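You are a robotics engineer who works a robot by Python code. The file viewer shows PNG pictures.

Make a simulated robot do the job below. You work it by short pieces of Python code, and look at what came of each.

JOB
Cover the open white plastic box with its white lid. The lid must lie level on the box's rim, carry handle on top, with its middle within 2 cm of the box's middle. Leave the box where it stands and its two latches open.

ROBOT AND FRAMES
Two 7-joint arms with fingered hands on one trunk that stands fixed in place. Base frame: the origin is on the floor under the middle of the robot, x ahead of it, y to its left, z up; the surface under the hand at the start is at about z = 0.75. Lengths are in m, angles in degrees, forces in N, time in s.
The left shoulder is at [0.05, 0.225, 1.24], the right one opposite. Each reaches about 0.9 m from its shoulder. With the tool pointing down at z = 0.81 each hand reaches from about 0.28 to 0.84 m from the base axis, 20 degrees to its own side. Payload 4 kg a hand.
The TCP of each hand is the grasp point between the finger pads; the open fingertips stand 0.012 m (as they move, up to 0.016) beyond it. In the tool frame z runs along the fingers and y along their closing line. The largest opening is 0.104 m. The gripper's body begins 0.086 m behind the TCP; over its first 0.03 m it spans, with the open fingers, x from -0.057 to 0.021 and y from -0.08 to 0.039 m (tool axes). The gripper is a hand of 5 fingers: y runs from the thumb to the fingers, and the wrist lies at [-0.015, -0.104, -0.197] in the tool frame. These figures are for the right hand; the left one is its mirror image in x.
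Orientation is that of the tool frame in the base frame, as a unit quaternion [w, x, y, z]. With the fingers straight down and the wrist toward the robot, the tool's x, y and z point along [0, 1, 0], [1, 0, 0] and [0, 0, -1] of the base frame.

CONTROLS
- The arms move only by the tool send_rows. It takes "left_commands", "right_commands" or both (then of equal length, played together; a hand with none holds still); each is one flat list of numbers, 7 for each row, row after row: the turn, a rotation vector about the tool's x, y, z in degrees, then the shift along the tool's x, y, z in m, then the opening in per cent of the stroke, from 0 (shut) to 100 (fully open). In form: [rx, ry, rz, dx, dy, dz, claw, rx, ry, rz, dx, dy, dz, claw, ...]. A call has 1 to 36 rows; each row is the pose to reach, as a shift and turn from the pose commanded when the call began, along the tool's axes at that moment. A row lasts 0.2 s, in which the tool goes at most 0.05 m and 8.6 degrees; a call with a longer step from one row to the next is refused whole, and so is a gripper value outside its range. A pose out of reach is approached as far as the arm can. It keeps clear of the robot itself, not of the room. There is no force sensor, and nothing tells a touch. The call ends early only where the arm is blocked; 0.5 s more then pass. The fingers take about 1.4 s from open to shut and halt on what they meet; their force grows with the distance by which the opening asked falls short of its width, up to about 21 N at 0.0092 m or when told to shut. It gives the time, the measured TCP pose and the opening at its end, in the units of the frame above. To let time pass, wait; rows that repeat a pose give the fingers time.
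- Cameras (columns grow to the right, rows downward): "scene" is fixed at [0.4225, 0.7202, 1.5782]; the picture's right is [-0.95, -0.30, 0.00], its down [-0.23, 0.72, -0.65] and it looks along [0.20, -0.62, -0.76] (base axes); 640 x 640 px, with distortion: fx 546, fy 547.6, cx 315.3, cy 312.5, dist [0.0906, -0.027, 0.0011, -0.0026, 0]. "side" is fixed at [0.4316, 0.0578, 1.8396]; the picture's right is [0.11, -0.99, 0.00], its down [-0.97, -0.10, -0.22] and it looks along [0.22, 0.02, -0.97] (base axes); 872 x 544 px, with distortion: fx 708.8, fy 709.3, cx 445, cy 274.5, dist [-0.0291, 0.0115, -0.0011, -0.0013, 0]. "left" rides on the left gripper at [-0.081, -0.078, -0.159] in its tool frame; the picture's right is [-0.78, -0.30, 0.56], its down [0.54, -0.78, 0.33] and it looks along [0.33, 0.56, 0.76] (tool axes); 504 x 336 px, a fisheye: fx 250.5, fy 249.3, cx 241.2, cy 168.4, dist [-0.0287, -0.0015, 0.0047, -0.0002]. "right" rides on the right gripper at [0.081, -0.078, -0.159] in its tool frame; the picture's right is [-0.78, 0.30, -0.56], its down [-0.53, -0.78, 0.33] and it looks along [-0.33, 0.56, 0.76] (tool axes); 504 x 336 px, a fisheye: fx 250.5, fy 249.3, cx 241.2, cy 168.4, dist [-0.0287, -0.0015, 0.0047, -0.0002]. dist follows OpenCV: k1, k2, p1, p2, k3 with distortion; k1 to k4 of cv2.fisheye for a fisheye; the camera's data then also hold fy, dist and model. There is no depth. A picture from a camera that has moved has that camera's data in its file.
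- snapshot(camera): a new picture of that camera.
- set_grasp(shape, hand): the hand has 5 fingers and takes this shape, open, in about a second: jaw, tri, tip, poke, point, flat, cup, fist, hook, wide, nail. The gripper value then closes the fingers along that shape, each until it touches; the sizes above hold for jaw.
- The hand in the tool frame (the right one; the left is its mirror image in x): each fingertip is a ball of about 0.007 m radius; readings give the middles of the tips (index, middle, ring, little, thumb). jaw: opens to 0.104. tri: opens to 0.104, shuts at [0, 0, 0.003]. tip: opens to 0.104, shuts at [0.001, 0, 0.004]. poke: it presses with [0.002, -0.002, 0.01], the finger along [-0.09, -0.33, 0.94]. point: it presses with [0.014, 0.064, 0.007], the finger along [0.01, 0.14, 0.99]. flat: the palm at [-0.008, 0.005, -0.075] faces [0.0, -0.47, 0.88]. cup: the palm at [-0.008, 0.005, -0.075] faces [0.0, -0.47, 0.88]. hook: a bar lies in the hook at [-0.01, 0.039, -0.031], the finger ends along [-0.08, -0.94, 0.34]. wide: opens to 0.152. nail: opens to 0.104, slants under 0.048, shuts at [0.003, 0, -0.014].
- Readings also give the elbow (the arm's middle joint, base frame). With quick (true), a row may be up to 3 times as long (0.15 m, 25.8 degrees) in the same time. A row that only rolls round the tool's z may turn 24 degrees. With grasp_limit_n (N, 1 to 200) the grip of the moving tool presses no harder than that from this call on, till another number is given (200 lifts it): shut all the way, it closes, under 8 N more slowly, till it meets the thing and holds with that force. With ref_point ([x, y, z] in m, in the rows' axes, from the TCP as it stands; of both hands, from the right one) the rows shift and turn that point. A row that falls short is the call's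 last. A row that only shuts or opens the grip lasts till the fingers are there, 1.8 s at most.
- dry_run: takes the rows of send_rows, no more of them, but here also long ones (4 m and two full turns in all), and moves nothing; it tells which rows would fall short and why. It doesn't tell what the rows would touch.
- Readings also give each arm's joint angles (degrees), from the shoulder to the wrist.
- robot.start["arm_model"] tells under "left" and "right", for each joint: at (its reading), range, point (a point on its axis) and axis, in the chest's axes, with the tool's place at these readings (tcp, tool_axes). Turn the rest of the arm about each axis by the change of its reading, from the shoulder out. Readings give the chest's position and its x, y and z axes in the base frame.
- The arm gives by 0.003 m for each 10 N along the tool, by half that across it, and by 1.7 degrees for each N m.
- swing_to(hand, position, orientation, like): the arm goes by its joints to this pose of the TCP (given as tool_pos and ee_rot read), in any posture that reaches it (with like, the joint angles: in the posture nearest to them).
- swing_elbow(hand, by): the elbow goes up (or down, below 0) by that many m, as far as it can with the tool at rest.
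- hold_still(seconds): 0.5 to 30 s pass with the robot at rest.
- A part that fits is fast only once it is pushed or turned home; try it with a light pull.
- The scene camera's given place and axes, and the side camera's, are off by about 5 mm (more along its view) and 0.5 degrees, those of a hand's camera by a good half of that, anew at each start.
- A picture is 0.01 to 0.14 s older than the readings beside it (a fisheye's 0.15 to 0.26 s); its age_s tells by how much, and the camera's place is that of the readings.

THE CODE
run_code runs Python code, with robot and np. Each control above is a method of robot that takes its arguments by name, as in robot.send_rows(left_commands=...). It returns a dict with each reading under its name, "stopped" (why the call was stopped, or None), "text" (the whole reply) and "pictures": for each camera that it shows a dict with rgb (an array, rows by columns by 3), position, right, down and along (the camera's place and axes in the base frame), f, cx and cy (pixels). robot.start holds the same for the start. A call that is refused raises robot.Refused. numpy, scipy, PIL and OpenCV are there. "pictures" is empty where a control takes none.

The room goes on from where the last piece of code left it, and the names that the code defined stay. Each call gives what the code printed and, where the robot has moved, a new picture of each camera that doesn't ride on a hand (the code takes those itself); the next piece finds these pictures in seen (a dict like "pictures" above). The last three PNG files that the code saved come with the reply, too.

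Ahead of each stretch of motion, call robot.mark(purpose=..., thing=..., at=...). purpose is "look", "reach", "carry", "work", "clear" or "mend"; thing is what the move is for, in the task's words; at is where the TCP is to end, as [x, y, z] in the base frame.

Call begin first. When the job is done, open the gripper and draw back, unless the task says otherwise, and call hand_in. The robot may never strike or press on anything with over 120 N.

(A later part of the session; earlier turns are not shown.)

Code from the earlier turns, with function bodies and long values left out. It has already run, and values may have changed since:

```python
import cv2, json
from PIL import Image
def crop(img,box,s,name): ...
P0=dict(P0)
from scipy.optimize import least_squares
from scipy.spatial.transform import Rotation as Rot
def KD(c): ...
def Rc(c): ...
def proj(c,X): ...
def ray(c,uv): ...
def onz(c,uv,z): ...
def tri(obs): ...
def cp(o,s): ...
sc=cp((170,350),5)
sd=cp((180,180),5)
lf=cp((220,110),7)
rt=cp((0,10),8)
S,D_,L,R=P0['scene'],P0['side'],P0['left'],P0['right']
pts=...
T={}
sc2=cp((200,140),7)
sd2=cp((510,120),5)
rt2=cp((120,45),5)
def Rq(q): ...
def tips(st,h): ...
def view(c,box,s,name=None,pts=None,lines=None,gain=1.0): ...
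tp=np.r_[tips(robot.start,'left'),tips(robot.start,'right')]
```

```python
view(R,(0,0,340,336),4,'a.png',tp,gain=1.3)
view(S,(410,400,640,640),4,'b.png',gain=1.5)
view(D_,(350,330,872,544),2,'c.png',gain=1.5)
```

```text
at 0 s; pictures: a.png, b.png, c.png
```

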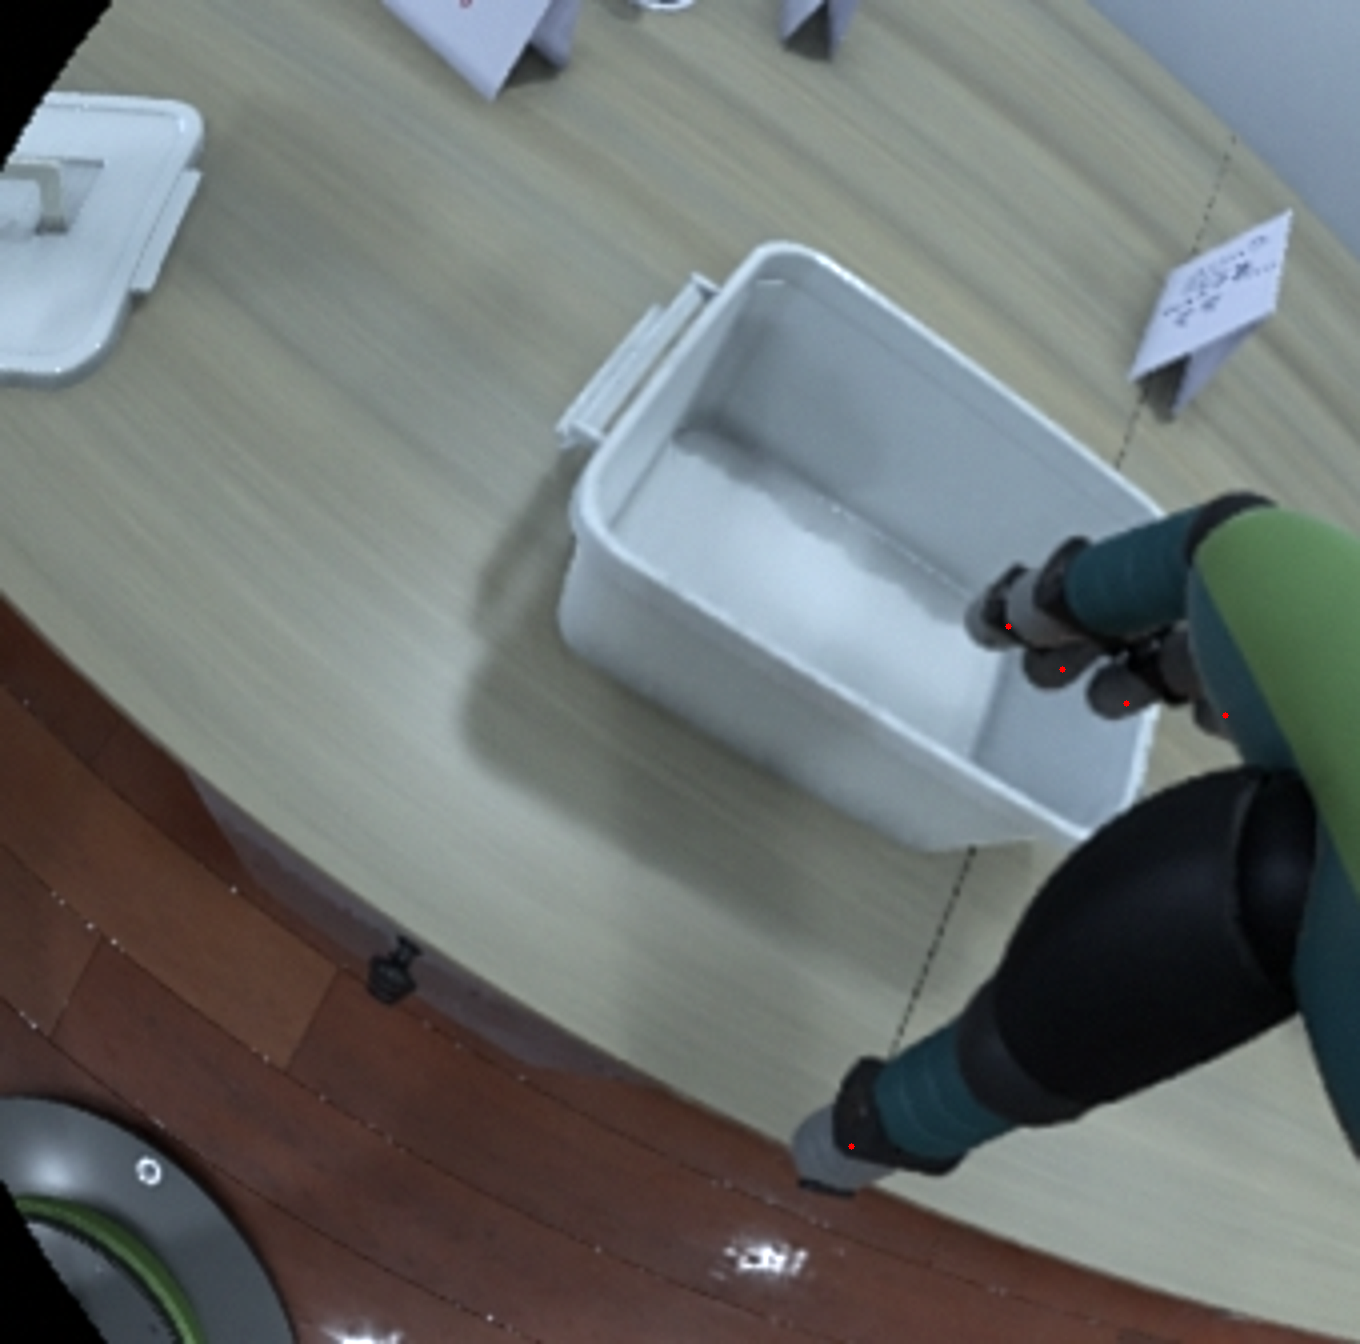

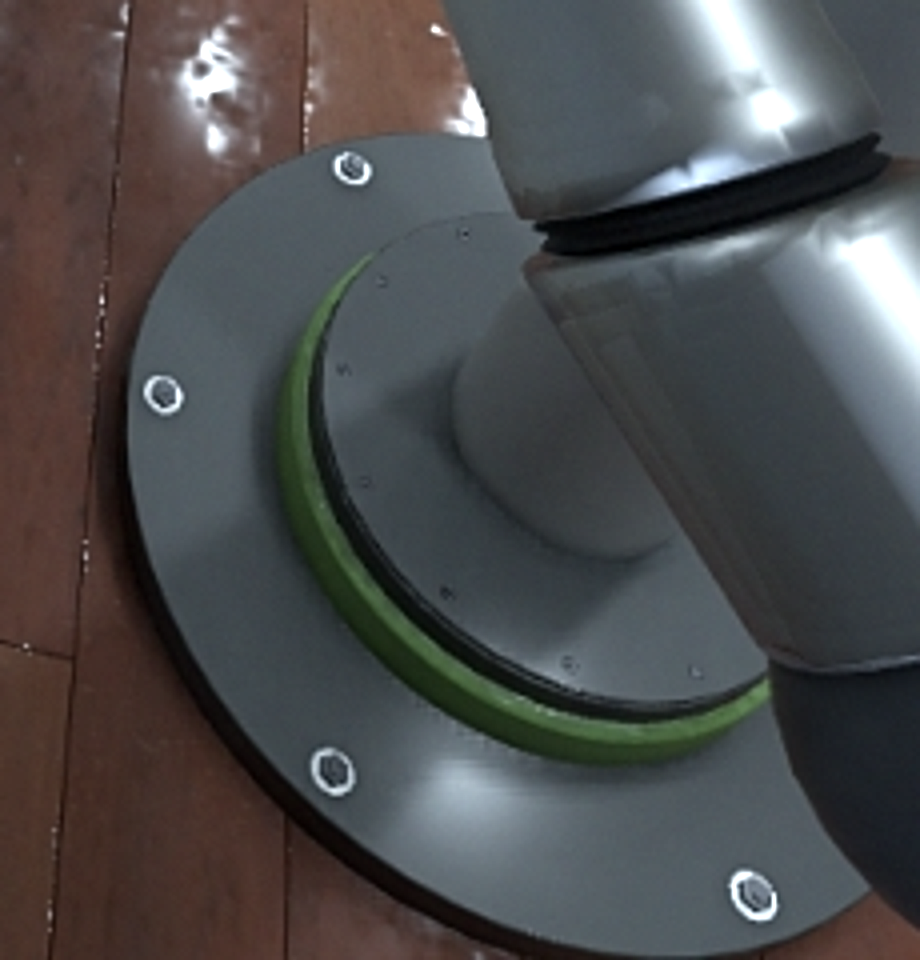

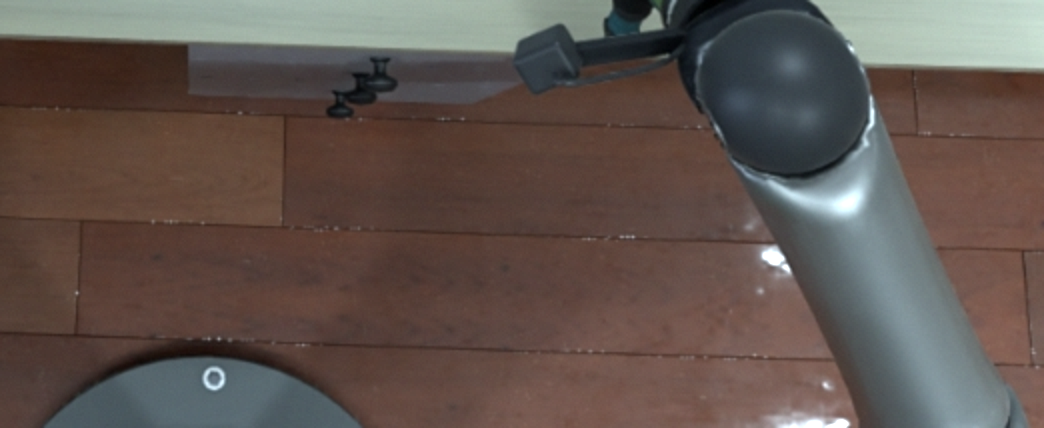

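```python
sA=cp((0,60),3); dA=cp((160,0),2); lA=cp((170,0),4); rA=cp((0,0),4); sB=cp((410,400),4); dB=cp((350,330),2)
obs={
'hR':{'S':sc(361,195),'D':sd(710,337),'L':lf(540,252),'R':rt(120,243)},
'tabRf':{'S':sc(205,138),'D':sd(857,153),'L':lf(585,76),'R':rt(405,264)},
'tabRn':{'S':sc(428,74),'D':sd(978,368),'L':lf(799,161),'R':rt(300,499)},
'tabLf':{'S':sc(390,882),'D':sd(78,572),'L':lf(129,808)},
'tabLn':{'S':sc(655,794),'L':lf(307,958)},
'recRf':{'S':sc(229,290),'D':sd(677,238),'L':lf(476,240),'R':rt(208,242)},
'recLf':{'S':sc(329,690),'D':sd(254,468),'L':lf(231,638)},
'recRn':{'S':sc(388,242),'D':sd(757,380),'L':lf(608,297),'R':rt(135,385)},
'recLn':{'S':sc(501,636),'L':lf(349,726)},
'latchf':{'S':sc2(228,645),'D':sd2(97,247),'R':rt2(268,120),'L':lA(843,81)},
'latchn':{'S':sc2(558,680),'D':sd2(108,562),'R':rt2(99,310),'L':lA(975,168)},
'c1tl':{'S':sA(98,902),'D':dA(251,74),'L':lA(191,246)},
'c1tr':{'S':sA(318,670),'D':dA(482,117),'L':lA(417,110)},
'c1bl':{'S':sA(228,1044),'D':dA(274,189),'L':lA(297,375)},
'c1br':{'S':sA(416,819),'D':dA(483,229),'L':lA(517,260),'R':rA(493,99)},
'c2b':{'S':sA(453,362),'D':dA(1020,58),'R':rA(1129,379)},
'bolt0':{'S':sB(163,394),'D':dB(213,378),'L':lA(1078,1108),'R':rA(149,1170)},
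'bolt1':{'S':sB(333,771)},
'bolt-1':{'S':sB(352,168),'L':lA(1264,1106)},
}
obs.pop('bolt1')
tl=tips(robot.start,'left'); tr=tips(robot.start,'right')
known=[('S',sA(1224,803),tl[4],1.5),('S',sA(1171,274),tr[4],1.5),('D',dA(181,812),tl[4],2),
('L',lA(198,662),tl[1],1.5),('L',lA(132,688),tl[2],1.5),('L',lA(255,620),tl[0],2),('R',rA(1050,662),tr[1],1.5),('R',rA(1113,692),tr[2],1.5),('R',rA(993,620),tr[0],2)]
cams0={'S':S,'D':D_,'L':L,'R':R}
def adj(c,p):
    c2=dict(c); M=Rc(c); M2=Rot.from_rotvec(p[:3]).as_matrix()@M
    c2['right'],c2['down'],c2['along']=M2; c2['position']=c['position']+p[3:]@M; return c2
names=list(obs); X0=np.array([tri([(cams0[k],u) for k,u in obs[n].items()])[0] for n in names])
sig={'S':[.006]*3+[.004,.004,.007],'D':[.006]*3+[.004,.004,.007],'L':[.004]*3+[.0025,.0025,.004],'R':[.004]*3+[.0025,.0025,.004]}
def unp(v): return {k:adj(cams0[k],v[6*i:6*i+6]) for i,k in enumerate(cams0)},dict(zip(names,v[24:].reshape(-1,3)))
def res(v):
    C,X=unp(v); r=[v[6*i:6*i+6]/np.array(sig[k]) for i,k in enumerate(cams0)]
    for n in names:
        for k,u in obs[n].items(): r.append((proj(C[k],X[n])[0]-u)/0.5)
    for k,u,x,s in known: r.append((proj(C[k],x)[0]-u)/s)
    r.append([X['bolt0'][1]/0.002])
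    for g in (['tabRf','tabRn','tabLf','tabLn'],['recRf','recLf','recRn','recLn'],['c1bl','c1br','c2b']):
        z=np.array([X[n][2] for n in g]); r.append((z-z.mean())/0.001)
    return np.concatenate(r)
sol=least_squares(res,np.r_[np.zeros(24),X0.ravel()],loss='soft_l1',x_scale=0.01)
C,X=unp(sol.x); print(sol.cost); print(sol.x[:24].reshape(4,6))
for n in names: print(n,X[n],{k:np.round(proj(C[k],X[n])[0]-u,1) for k,u in obs[n].items()})
```

```text
32.94586026654881
[[-0.003  -0.0031 -0.0067 -0.0015 -0.002  -0.0019]
 [-0.003  -0.0006 -0.0004 -0.0012  0.0013 -0.0023]
 [ 0.0026 -0.001  -0.0014  0.0006  0.0001 -0.0014]
 [ 0.0035 -0.0039  0.0025  0.0027  0.0005  0.0035]]
hR [0.6928 0.2748 0.8006] {'S': array([-0.5, -0.3]), 'D': array([-0. , -0.1]), 'L': array([-0.1,  0. ]), 'R': array([-0.7,  0.9])}
tabRf [0.7683 0.2456 0.7602] {'S': array([-0.1, -0.2]), 'D': array([-0.3, -0.1]), 'L': array([0.3, 0.1]), 'R': array([-0. ,  0.1])}
tabRn [0.7019 0.1975 0.7605] {'S': array([-0.1,  0.2]), 'D': array([ 0.1, -0.1]), 'L': array([0.3, 0.3]), 'R': array([ 0. , -0.2])}
tabLf [0.6069 0.4686 0.7604] {'S': array([0. , 0.1]), 'D': array([-0.1,  0. ]), 'L': array([ 0.1, -0.2])}
tabLn [0.5404 0.4216 0.76  ] {'S': array([ 0.1, -0.1]), 'L': array([-0.2, -0.1])}
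recRf [0.7344 0.2997 0.7588] {'S': array([ 0.3, -0. ]), 'D': array([-0.7,  0. ]), 'L': array([ 0.4, -0.2]), 'R': array([ 0.4, -0.2])}
recLf [0.6465 0.42   0.759 ] {'S': array([0.3, 0. ]), 'D': array([ 0. , -0.4]), 'L': array([-0.1,  0. ])}
recRn [0.6907 0.2669 0.7595] {'S': array([-0.6, -0.2]), 'D': array([-0.2,  0. ]), 'L': array([1.1, 0.5]), 'R': array([0.1, 0.1])}
recLn [0.6025 0.3889 0.7591] {'S': array([-0.2, -0.1]), 'L': array([0.1, 0.3])}
latchf [ 0.8274 -0.0248  0.8607] {'S': array([0. , 0.3]), 'D': array([0.4, 0.1]), 'R': array([-0.1, -0.2]), 'L': array([-0.1, -0.1])}
latchn [ 0.7301 -0.0351  0.863 ] {'S': array([0.9, 0.8]), 'D': array([0.3, 0.5]), 'R': array([ 1.3, -2.7]), 'L': array([-0.6,  0.2])}
c1tl [0.9954 0.3616 0.8757] {'S': array([-0.2, -0.1]), 'D': array([0.4, 0.3]), 'L': array([-1. ,  0.4])}
c1tr [0.9773 0.1834 0.8765] {'S': array([-0.3, -0. ]), 'D': array([-0.2,  0.2]), 'L': array([ 0.6, -0.4])}
c1bl [0.9636 0.3643 0.753 ] {'S': array([0.2, 0.3]), 'D': array([ 0.2, -0.2]), 'L': array([-0.2,  0. ])}
c1br [0.9458 0.1864 0.7525] {'S': array([ 0.1, -0.3]), 'D': array([-0.2, -0.2]), 'L': array([ 0. , -0.2]), 'R': array([-0.3,  0.2])}
c2b [ 1.1542 -0.2553  0.7528] {'S': array([-0. , -0.1]), 'D': array([-0.2, -0.1]), 'R': array([0.1, 0.5])}
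bolt0 [0.2449 0.0097 0.0496] {'S': array([0.1, 0. ]), 'D': array([ 0.4, -0.1]), 'L': array([-0.1,  0.1]), 'R': array([0. , 0.1])}
bolt-1 [ 0.1319 -0.2073  0.0508] {'S': array([ 0.1, -0. ]), 'L': array([-0.1, -0.1])}
at 0 s; pictures: none, as the robot has not moved
```

```python
obs['latchn'].pop('R')
def res(v):
    C,X=unp(v); r=[v[6*i:6*i+6]/np.array(sig[k]) for i,k in enumerate(cams0)]
    for n in names:
        for k,u in obs[n].items(): r.append((proj(C[k],X[n])[0]-u)/0.5)
    for k,u,x,s in known: r.append((proj(C[k],x)[0]-u)/s)
    for g in (['tabRf','tabRn','tabLf','tabLn'],['recRf','recLf','recRn','recLn'],['c1bl','c1br','c2b'],['bolt0','bolt-1'],['latchf','latchn']):
        z=np.array([X[n][2] for n in g]); r.append((z-z.mean())/0.001)
    return np.concatenate(r)
sol=least_squares(res,sol.x,loss='soft_l1',x_scale=0.01)
C,X=unp(sol.x); print(sol.cost); print(sol.x[:24].reshape(4,6))
for n in names: print(n,X[n])
def rrect(cx,cy,z,ang,a,b,r,n=8):
    # ang: direction of the long axis (deg)
    P=[]
    for sx,sy,t0 in((1,1,0),(-1,1,90),(-1,-1,180),(1,-1,270)):
        for t in np.radians(np.linspace(t0,t0+90,n)): P.append([sx*(a-r)+r*np.cos(t),sy*(b-r)+r*np.sin(t)])
    P=np.array(P+P[:1]); 
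    Q=np.concatenate([np.linspace(P[i],P[i+1],max(2,int(np.linalg.norm(P[i+1]-P[i])/0.005)),endpoint=False) for i in range(len(P)-1)]+[P[:1]])
    t=np.radians(ang); M=np.array([[np.cos(t),-np.sin(t)],[np.sin(t),np.cos(t)]])
    return np.c_[Q@M.T+[cx,cy],np.full(len(Q),z)]
def sdrr(P,cx,cy,ang,a,b,r):
    t=np.radians(ang); d=P[:,:2]-[cx,cy]; u=np.abs(d@[np.cos(t),np.sin(t)])-(a-r); w=np.abs(d@[-np.sin(t),np.cos(t)])-(b-r)
    return np.hypot(np.maximum(u,0),np.maximum(w,0))+np.minimum(np.maximum(u,w),0)-r
# box rim centre line points (bright ridge)
rim={'D':[sd2(*p) for p in [(260,92),(450,84),(650,77),(850,71),(940,88),(972,160),(990,290),(1008,440),(1022,580),(1000,640),(620,671),(450,677),(290,683),(205,655),(178,580),(168,400),(158,220),(178,118)]],
'S':[sc2(*p) for p in [(400,92),(550,108),(720,124),(820,150),(815,230),(775,390),(738,540),(705,605),(600,615),(400,593),(200,573),(122,545),(135,470),(205,305),(262,170),(305,104)]],
'R':[rt2(*p) for p in [(375,85),(480,135),(620,240),(780,365),(825,740),(700,792),(520,685),(330,572),(180,472),(135,400),(165,325),(240,225),(320,125)]]}
def rb(p): return np.concatenate([sdrr(onz(C[k],u,p[2]),p[0],p[1],*p[3:]) for k,u in rim.items()])
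sb=least_squares(rb,[.77,-.16,.88,85,.11,.08,.02],x_scale=[.01,.01,.01,1,.01,.01,.01]); BOX=sb.x; print('box',BOX,np.std(sb.fun))
cen=np.mean([X[n] for n in ['tabRf','tabRn','tabLf','tabLn']],0); ax=X['tabLf']+X['tabLn']-X['tabRf']-X['tabRn']; print('lid',cen,np.degrees(np.arctan2(ax[1],ax[0])),np.linalg.norm(ax)/2)
lidp={'D':[sd(*p) for p in [(200,309),(400,207),(600,103),(710,60),(780,98),(975,435),(995,510),(950,572),(800,650),(600,765),(400,880),(66,440),(100,372),(85,515)]],
'L':[lf(*p) for p in [(470,73),(400,120),(300,290),(200,450),(90,620),(70,680),(100,745),(380,968),(880,250),(840,220)]],
'S':[sc(*p) for p in [(69,260),(110,195),(170,172),(480,86),(540,77),(600,115),(680,335),(760,555),(100,430),(140,630)]]}
def rl(p): return np.concatenate([sdrr(onz(C[k],u,cen[2]+0.001),p[0],p[1],*p[2:]) for k,u in lidp.items()])
sl=least_squares(rl,[cen[0],cen[1],126,.12,.09,.025],x_scale=[.01,.01,1,.01,.01,.01]); LID=sl.x; print('lid',LID,np.std(sl.fun))
ax/=np.linalg.norm(ax); nrm=np.array([ax[1],-ax[0],0])
def onplane(c,uv,p0,n):
    d=ray(c,uv); return c['position']+d*(((p0-c['position'])@n)/(d@n))[:,None]
loc=lambda P:np.c_[(np.atleast_2d(P)-cen)@ax,(np.atleast_2d(P)-cen)@nrm,np.atleast_2d(P)[:,2]]
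for n in ['hR','recRf','recLf','recRn','recLn']: print(n,loc(X[n]))
print('hL',loc(onz(C['L'],lf(274,675),X['hR'][2])), loc(onz(C['D'],sd(360,530),X['hR'][2])))
print('R cam handle', loc(onplane(C['R'],[rt(120,243),rt(30,241),rt(30,250),rt(30,279),rt(80,290),rt(125,290),rt(105,380)],X['hR'],nrm)))
print('L cam handle', loc(onplane(C['L'],[lf(540,252),lf(600,305),lf(274,675),lf(345,715),lf(410,465),lf(435,480)],X['hR'],nrm)))
```

```text
21.441125204060675
[[-0.0029 -0.0025 -0.0072 -0.0013 -0.0023 -0.0021]
 [-0.0036  0.0008 -0.0004 -0.0001  0.0014 -0.0021]
 [ 0.0023  0.0004 -0.0014  0.0005 -0.0001 -0.0017]
 [ 0.0027 -0.004   0.0005  0.0022  0.0009  0.0028]]
hR [0.693  0.2752 0.8014]
tabRf [0.7684 0.2461 0.7612]
tabRn [0.702  0.198  0.7615]
tabLf [0.6071 0.469  0.7614]
tabLn [0.5407 0.422  0.7609]
recRf [0.7345 0.3002 0.7598]
recLf [0.6467 0.4204 0.7599]
recRn [0.6908 0.2674 0.7605]
recLn [0.6027 0.3893 0.7601]
latchf [ 0.8272 -0.0241  0.8619]
latchn [ 0.7314 -0.0348  0.863 ]
c1tl [0.9954 0.3619 0.8767]
c1tr [0.9772 0.1838 0.8774]
c1bl [0.9636 0.3648 0.7542]
c1br [0.9458 0.1869 0.7535]
c2b [ 1.1539 -0.2543  0.7539]
bolt0 [0.2462 0.0119 0.0536]
bolt-1 [ 0.1335 -0.2052  0.0536]
box [ 0.7997 -0.1668  0.8722 98.0974  0.1207  0.0898  0.0253] 0.001102897836057382
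lid [0.6546 0.3338 0.7612] 125.8290196558832 0.2755590755768586
lid [  0.6547   0.3343 125.9627   0.1266   0.0951   0.029 ] 0.000963873537619752
hR [[-0.07   -0.0031  0.8014]]
recRf [[-0.0741  0.0452  0.7598]]
recLf [[0.0748 0.0444 0.7599]]
recRn [[-0.075  -0.0094  0.7605]]
recLn [[ 0.0753 -0.0095  0.7601]]
hL [[ 0.0704 -0.0031  0.8014]] [[ 0.0492 -0.0041  0.8014]]
R cam handle [[-0.0716 -0.0031  0.8039]
 [-0.0437 -0.0031  0.8029]
 [-0.0433 -0.0031  0.7999]
 [-0.0418 -0.0031  0.7899]
 [-0.0573 -0.0031  0.787 ]
 [-0.0715 -0.0031  0.788 ]
 [-0.0611 -0.0031  0.7546]]
L cam handle [[-0.0702 -0.0031  0.801 ]
 [-0.0727 -0.0031  0.7561]
 [ 0.0704 -0.0031  0.8015]
 [ 0.0736 -0.0031  0.7553]
 [ 0.0004 -0.0031  0.8004]
 [-0.0002 -0.0031  0.7847]]
at 0 s; pictures: none, as the robot has not moved
```

```python
edge=onz(C['D'],[dA(10,685),dA(300,693),dA(600,702),dA(880,711)],0.752); print(edge)
def Rdown(az):
    t=np.radians(az); y=np.array([np.cos(t),np.sin(t),0]); z=np.array([0,0,-1.]); return np.c_[np.cross(y,z),y,z]
cmd={h:[np.array(robot.start[h+'_tool_pos']),Rq(robot.start[h+'_ee_rot']),100.] for h in('left','right')}
def rows(h,poses):
    p0,R0,_=cmd[h]; out=[]
    for p,Rm,g in poses:
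        out+=list(np.degrees(Rot.from_matrix(R0.T@Rm).as_rotvec()))+list(R0.T@(np.array(p)-p0))+[float(g)]
    return [float(a) for a in out]
def dry(h,poses): 
    r=robot.dry_run(**{h+'_commands':rows(h,poses)}); print(h,r['text']); return r
dry('left',[([.652,.332,.86],Rdown(36),50),([.652,.332,.797],Rdown(36),50),([.66,.14,.797],Rdown(20),50)])
dry('left',[([.797,-.167,.91],Rdown(8),50)])
dry('left',[([.79,-.12,.91],Rdown(8),50)])
dry('right',[([.675,.30,.797],Rdown(36),50)])
dry('right',[([.66,.14,.87],Rdown(20),50),([.66,.14,.797],Rdown(20),50),([.68,.12,.96],Rdown(20),50),([.797,-.167,.96],Rdown(8),50),([.797,-.167,.90],Rdown(8),50)])
```

```text
[[ 0.5285  0.5056  0.752 ]
 [ 0.5465  0.2809  0.752 ]
 [ 0.5641  0.0501  0.752 ]
 [ 0.5796 -0.1653  0.752 ]]
left every row is in reach
left fingertips at the last pose, as now bent (base frame): [[0.717, 0.154, 0.795], [0.712, 0.17, 0.794], [0.707, 0.187, 0.798], [0.699, 0.2, 0.817], [0.605, 0.12, 0.796]]
left left hand would fall short: row 1 (row 1: the arm is stretched; short by 0.093 m and 0.0 degrees; no clear posture reaches the last pose from here)
left fingertips at the last pose, as now bent (base frame): [[0.855, -0.165, 0.908], [0.854, -0.148, 0.907], [0.853, -0.131, 0.911], [0.848, -0.117, 0.93], [0.739, -0.175, 0.909]]
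left left hand would fall short: row 1 (row 1: the arm would meet the robot's body; short by 0.06 m and 0.0 degrees; no clear posture reaches the last pose from here)
left fingertips at the last pose, as now bent (base frame): [[0.848, -0.118, 0.908], [0.847, -0.101, 0.907], [0.846, -0.084, 0.911], [0.841, -0.07, 0.93], [0.732, -0.128, 0.909]]
right right hand would fall short: row 1 (row 1: the arm would meet the robot's body; short by 0.111 m and 6.0 degrees; no clear posture reaches the last pose from here)
right fingertips at the last pose, as now bent (base frame): [[0.719, 0.339, 0.792], [0.729, 0.325, 0.791], [0.739, 0.312, 0.795], [0.747, 0.298, 0.814], [0.627, 0.265, 0.793]]
right every row is in reach
right fingertips at the last pose, as now bent (base frame): [[0.854, -0.153, 0.896], [0.857, -0.17, 0.895], [0.859, -0.187, 0.899], [0.86, -0.202, 0.918], [0.739, -0.175, 0.897]]
at 0 s; pictures: scene, side
```

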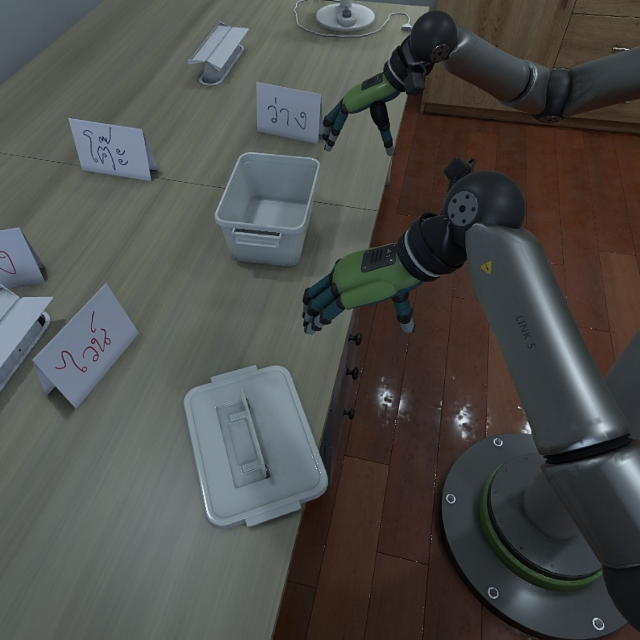

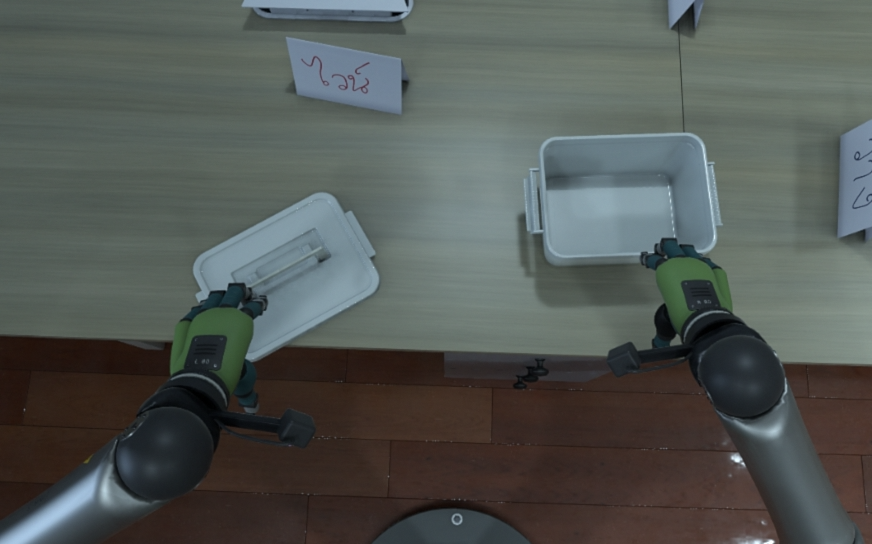

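```python
from scipy.spatial.transform import Slerp
from scipy.interpolate import CubicSpline
def ease(n):
    t=np.arange(1,n+1)/n; return 0.5-0.5*np.cos(np.pi*t)
def bez(P,s):
    P=[np.array(p,float) for p in P]
    while len(P)>1: P=[(1-s)*a+s*b for a,b in zip(P[:-1],P[1:])]
    return P[0]
def path(h,ctrl,R1,g1,n,start=None,rs=(0,1),gs=(0,1)):
    p0,R0,g0=start or cmd[h]; P=[p0]+list(ctrl)
    ss=np.linspace(0,1,200); Q=np.array([bez(P,s) for s in ss]); d=np.r_[0,np.cumsum(np.linalg.norm(np.diff(Q,axis=0),axis=1))]
    sl_=Slerp([0,1],Rot.from_matrix([R0,R1])); out=[]
    sm=lambda e,r:float(np.clip((e-r[0])/(r[1]-r[0]),0,1))
    for e in ease(n):
        s=np.interp(e*d[-1],d,ss) if d[-1]>1e-9 else 1
        out.append((bez(P,s),sl_(sm(e,rs)).as_matrix(),g0+(g1-g0)*sm(e,gs)))
    return out
def go(left=None,right=None,**kw):
    a={}; d={'left':left,'right':right}; n=max(len(v) for v in d.values() if v)
    for h,v in d.items():
        if v: a[h+'_commands']=rows(h,v+[v[-1]]*(n-len(v)))
    r=robot.send_rows(**a,**kw)
    for h,v in d.items():
        if v: cmd[h]=list(v[-1])
    print(r['text']); return r
dry('right',[([.66,.145,.87],Rdown(10),50),([.66,.145,.795],Rdown(10),50)])
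azL=35.9; nL=Rdown(azL)[:,1]; aL=Rdown(azL)[:,0]
H=np.array([0.6546,0.334,0])-0.0031*nL-0.002*aL
pre=H+[0,0,0.855]
robot.mark(purpose='reach',thing="white lid's carry handle",at=list(H+[0,0,0.797]))
r=go(left=path('left',[H+[0,0,0.96],pre],Rdown(azL),45,10))
L1=robot.snapshot(camera='left')['pictures']['left']
pL=sol.x[12:18]
def lidlines(c,az,z=0.7615,zt=0.8015):
    a=Rdown(az)[:,0]; n=Rdown(az)[:,1]; c0=np.array([c[0],c[1],0]); up=np.array([0,0,1.])
    hb=c0-0.0031*n
    return [rrect(c[0],c[1],z,az+90,.1266,.0951,.029),np.array([hb-.07*a+up*z,hb-.07*a+up*zt,hb+up*zt,hb+.07*a+up*zt,hb+.07*a+up*z])]
view(adj(L1,pL),(130,20,450,336),3,'a.png',tips(r,'left'),lidlines((.6546,.334),azL),gain=1.2)
view(adj(L1,pL),(130,20,450,336),3,'b.png',gain=1.2);
```

```text
right every row is in reach
right fingertips at the last pose, as now bent (base frame): [[0.716, 0.161, 0.791], [0.72, 0.144, 0.79], [0.723, 0.127, 0.794], [0.724, 0.112, 0.813], [0.602, 0.134, 0.792]]
time: 2.5
left_tool_pos: [0.653, 0.3301, 0.8564]
left_ee_rot: [0.001, 0.456, 0.89, 0.0]
left_opening: 0.0464
left_shape: jaw
left_fingertips: [[-0.0059, 0.0292, 0.0038], [0.0109, 0.0305, 0.0033], [0.0268, 0.0306, 0.0], [0.0417, 0.0365, -0.0121], [0.0, -0.0294, 0.0031]]
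left_joint angles: [43.9, 36.7, -46.1, 80.3, 19.5, -77.9, 66.3]
left_elbow: [0.2602, 0.4223, 1.0393]
right_tool_pos: [0.6141, -0.1768, 0.9975]
right_ee_rot: [0.0, 0.666, 0.746, 0.001]
right_opening: 0.1037
right_shape: jaw
right_fingertips: [[0.0062, 0.0585, 0.0031], [-0.0111, 0.0586, 0.004], [-0.0285, 0.0585, 0.0005], [-0.043, 0.0571, -0.0189], [0.0003, -0.0592, 0.002]]
right_joint angles: [46.1, 29.1, -34.4, 100.7, 32.3, -89.1, 29.9]
right_elbow: [0.2844, -0.3881, 1.0371]
left joints allow a turn about the tool's z of: [120.0, -90.0]
chest position: [-0.0005, -0.0009, 1.2408]
chest axes: [[1.0, 0.0, 0.0], [0.0, 1.0, 0.0], [0.0, 0.0, 1.0]]
at 2 s; pictures: scene, side, a.png, b.png
```

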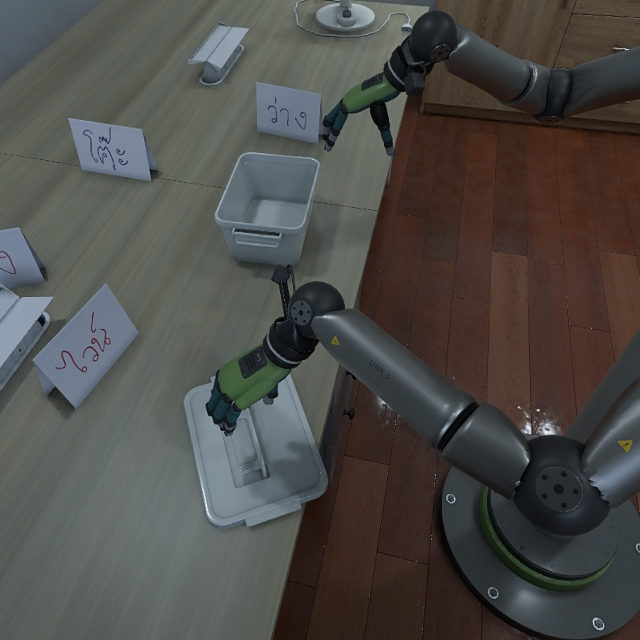

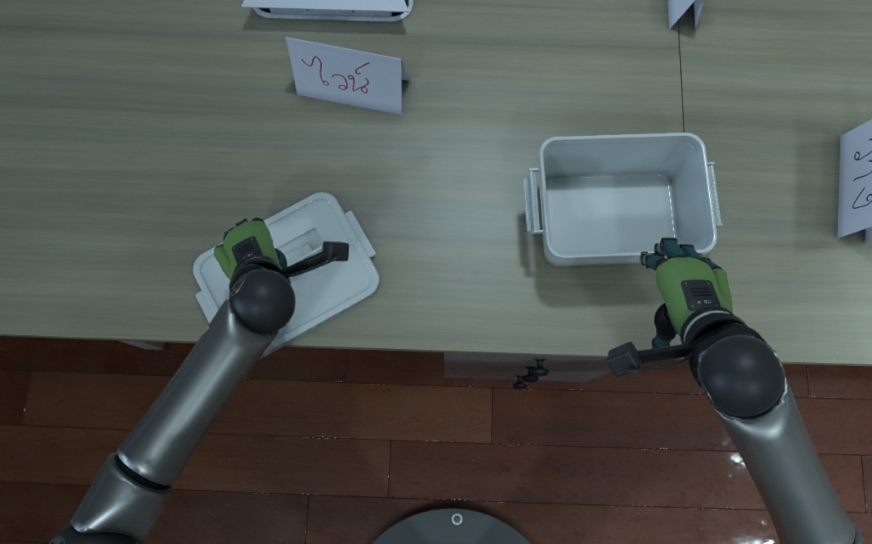

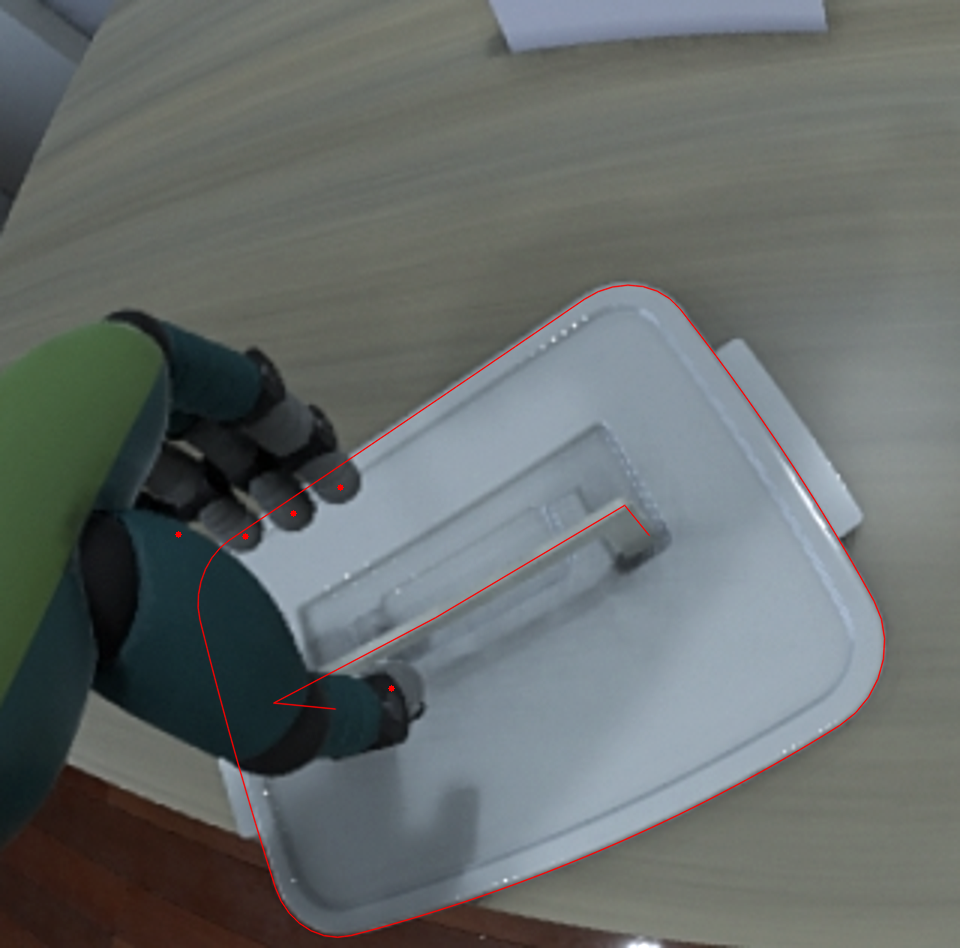

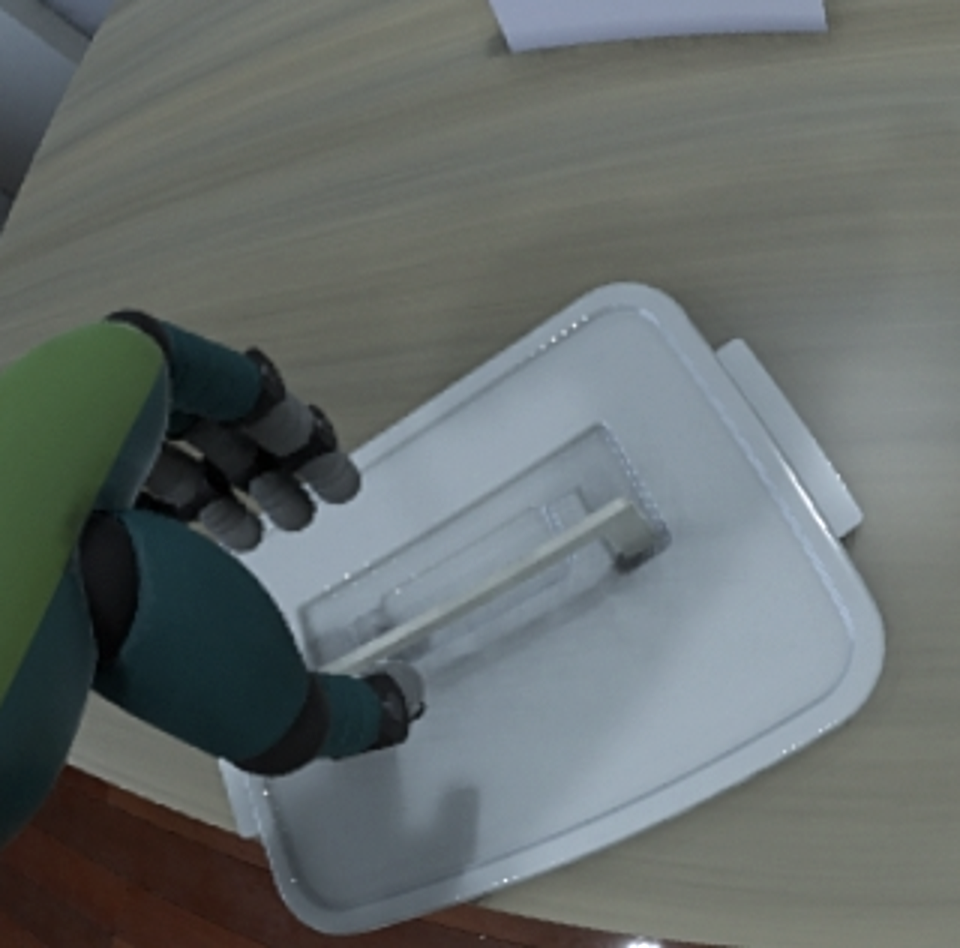

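```python
l1=cp((130,20),3); CL1=adj(L1,pL)
for n,u in {'hR':l1(626,501),'tabRf':l1(739,338),'tabRn':l1(863,518),'recRf':l1(603,421),'tabLn':l1(242,836)}.items():
    print(n,X[n],tri([(C['L'],obs[n]['L']),(CL1,u)])[0],tri([(C[k],w) for k,w in obs[n].items()]+[(CL1,u)]))
print(loc(onplane(CL1,[l1(500,575),l1(506,583),l1(514,595)],X['hR'],nrm)))
view(CL1,(250,160,380,250),8,'a.png',gain=1.3);
```

```text
hR [0.693  0.2752 0.8014] [0.6954 0.2759 0.7976] (array([0.6933, 0.2752, 0.8017]), [array([-0.7, -0.5]), array([ 0. , -0.3]), array([-0.2, -0.2]), array([-0.4,  0.7]), array([-0.3,  1. ])])
tabRf [0.7684 0.2461 0.7612] [0.7692 0.2464 0.7609] (array([0.7685, 0.2462, 0.7614]), [array([-0.1, -0.2]), array([-0.3, -0.1]), array([0.2, 0. ]), array([ 0.1, -0. ]), array([-0. ,  0.4])])
tabRn [0.702  0.198  0.7615] [0.7024 0.1984 0.7623] (array([0.7021, 0.1981, 0.7617]), [array([-0.1,  0.1]), array([-0. , -0.1]), array([0.2, 0.2]), array([ 0.2, -0.4]), array([0.3, 0.4])])
recRf [0.7345 0.3002 0.7598] [0.7397 0.3021 0.7515] (array([0.7348, 0.2999, 0.7596]), [array([ 0.2, -0.1]), array([-0.5, -0.1]), array([ 0.5, -0.3]), array([ 0.6, -0.2]), array([-1.3,  1.1])])
tabLn [0.5407 0.422  0.7609] [0.5414 0.4238 0.7572] (array([0.5413, 0.4222, 0.7594]), [array([-0.3,  0.3]), array([-0.1, -0.3]), array([0.1, 0.8])])
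[[-0.0266 -0.0031  0.8061]
 [-0.0248 -0.0031  0.797 ]
 [-0.0217 -0.0031  0.7823]]
at 2 s; pictures: a.png
```

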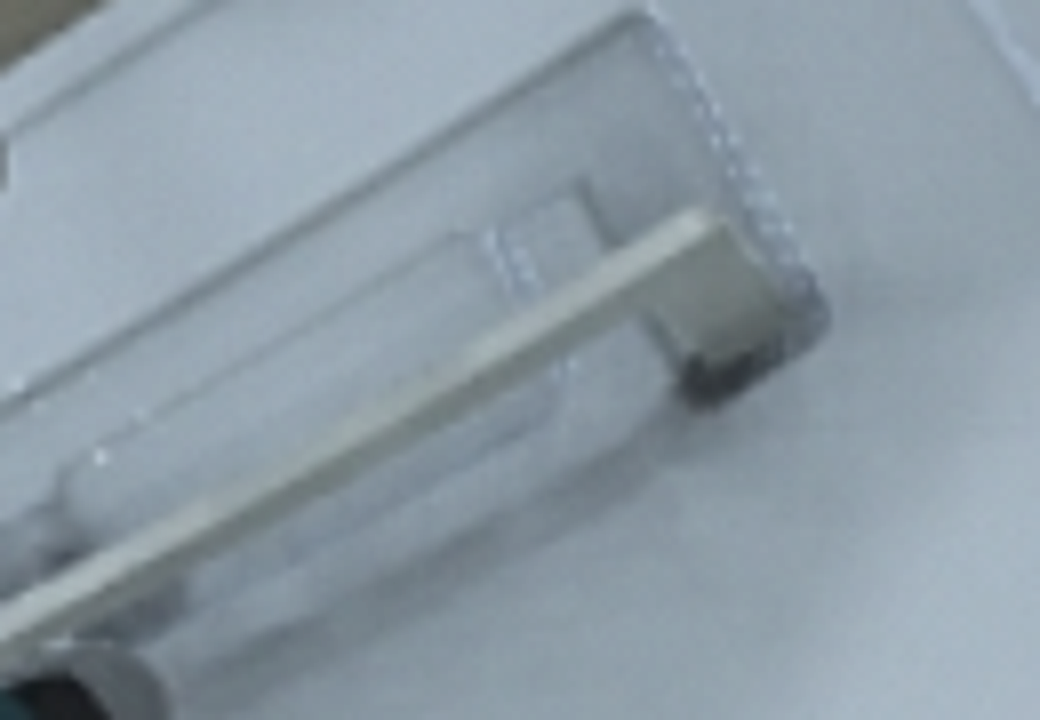

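```python
gp=H+[0,0,0.7965]
ps=path('left',[gp],Rdown(azL),22,5)
ps+=[(gp,Rdown(azL),0)]
r=go(left=ps)
L2=robot.snapshot(camera='left')['pictures']['left']
view(adj(L2,pL),(130,20,490,336),3,'a.png',tips(r,'left'),lidlines((.6546,.334),azL),gain=1.2);
```

```text
time: 5.8
left_tool_pos: [0.6535, 0.3317, 0.7961]
left_ee_rot: [0.001, 0.456, 0.89, 0.001]
left_opening: 0.0
left_shape: jaw
left_fingertips: [[-0.0036, 0.0075, 0.0058], [0.0097, 0.0058, 0.0031], [0.0273, 0.0028, -0.0008], [0.0428, 0.002, -0.0112], [-0.0004, -0.0069, 0.0026]]
left_joint angles: [40.6, 33.9, -47.0, 73.8, 16.0, -70.7, 67.8]
left_elbow: [0.2573, 0.411, 1.0238]
right_tool_pos: [0.6142, -0.1768, 0.9974]
right_ee_rot: [0.0, 0.666, 0.746, 0.001]
right_opening: 0.1037
right_shape: jaw
right_fingertips: [[0.0062, 0.0585, 0.0031], [-0.0111, 0.0586, 0.004], [-0.0285, 0.0585, 0.0005], [-0.043, 0.0571, -0.0189], [0.0003, -0.0592, 0.002]]
right_joint angles: [46.1, 29.1, -34.4, 100.7, 32.3, -89.1, 29.9]
right_elbow: [0.2844, -0.3881, 1.0371]
left joints allow a turn about the tool's z of: [110.0, -80.0]
chest position: [-0.0005, -0.0009, 1.2408]
chest axes: [[1.0, 0.0, 0.0], [0.0, 1.0, 0.0], [0.0, 0.0, 1.0]]
at 6 s; pictures: scene, side, a.png
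```

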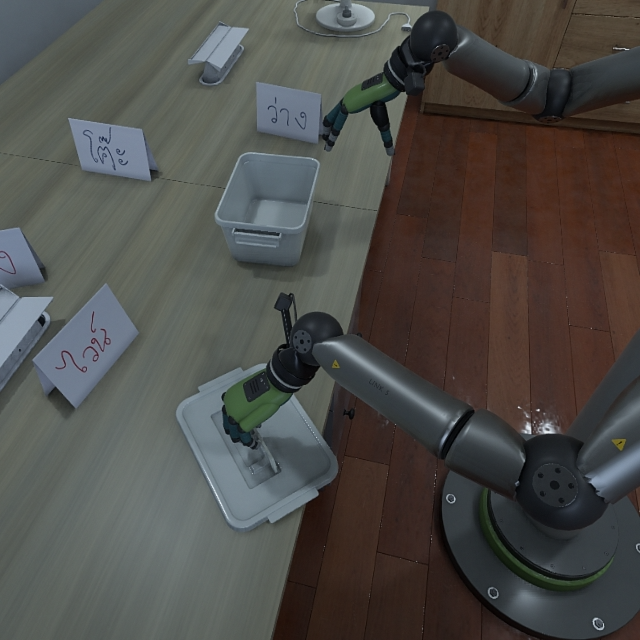

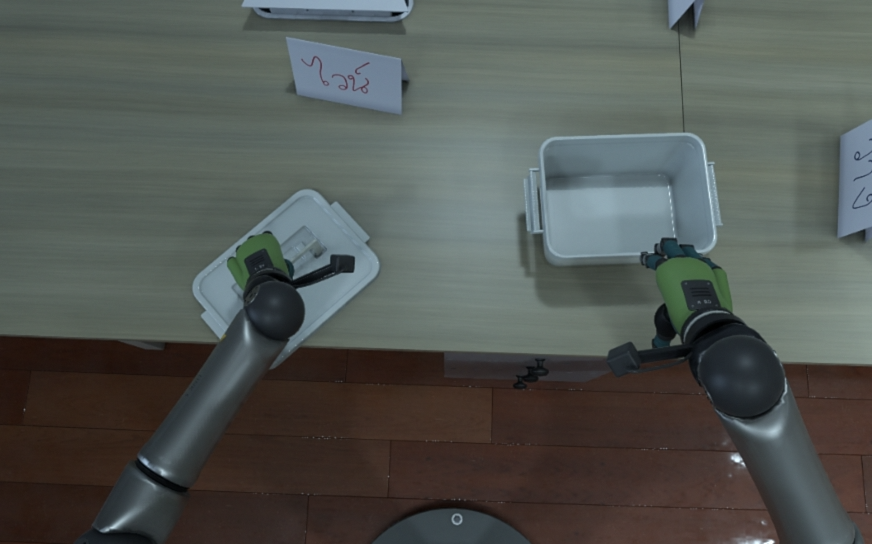

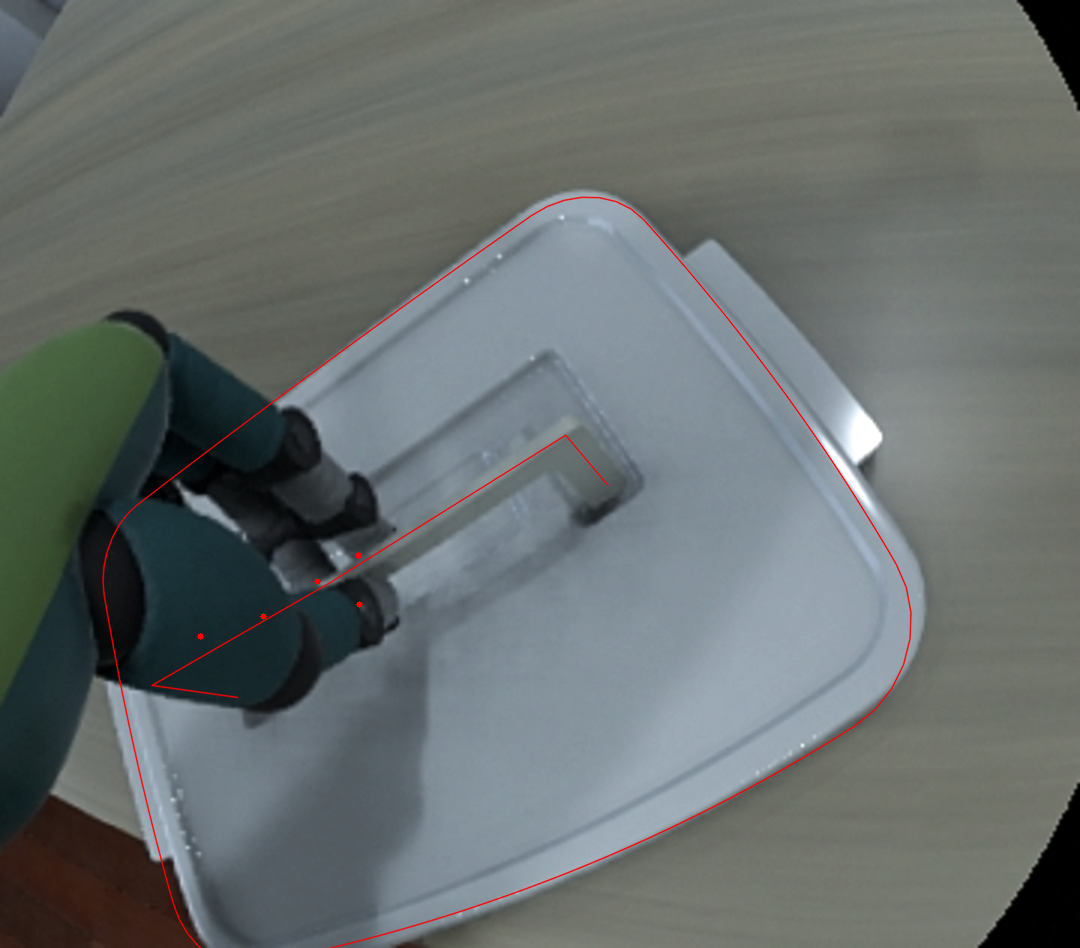

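```python
s2=robot.snapshot(camera='left'); print(s2['text']); L2=s2['pictures']['left']
S2=adj(robot.snapshot(camera='scene')['pictures']['scene'],sol.x[0:6]); D2=adj(robot.snapshot(camera='side')['pictures']['side'],sol.x[6:12])
view(adj(L2,pL),(130,20,490,336),3,'a.png',tips(r,'left'),lidlines((.6546,.334),azL+12),gain=1.2);
view(S2,(165,345,345,545),5,'b.png',None,lidlines((.6546,.334),azL+12),gain=1.2);
view(D2,(180,180,390,380),5,'c.png',None,lidlines((.6546,.334),azL+12),gain=1.2);
```

```text
taken
at 6 s; pictures: a.png, b.png, c.png
```

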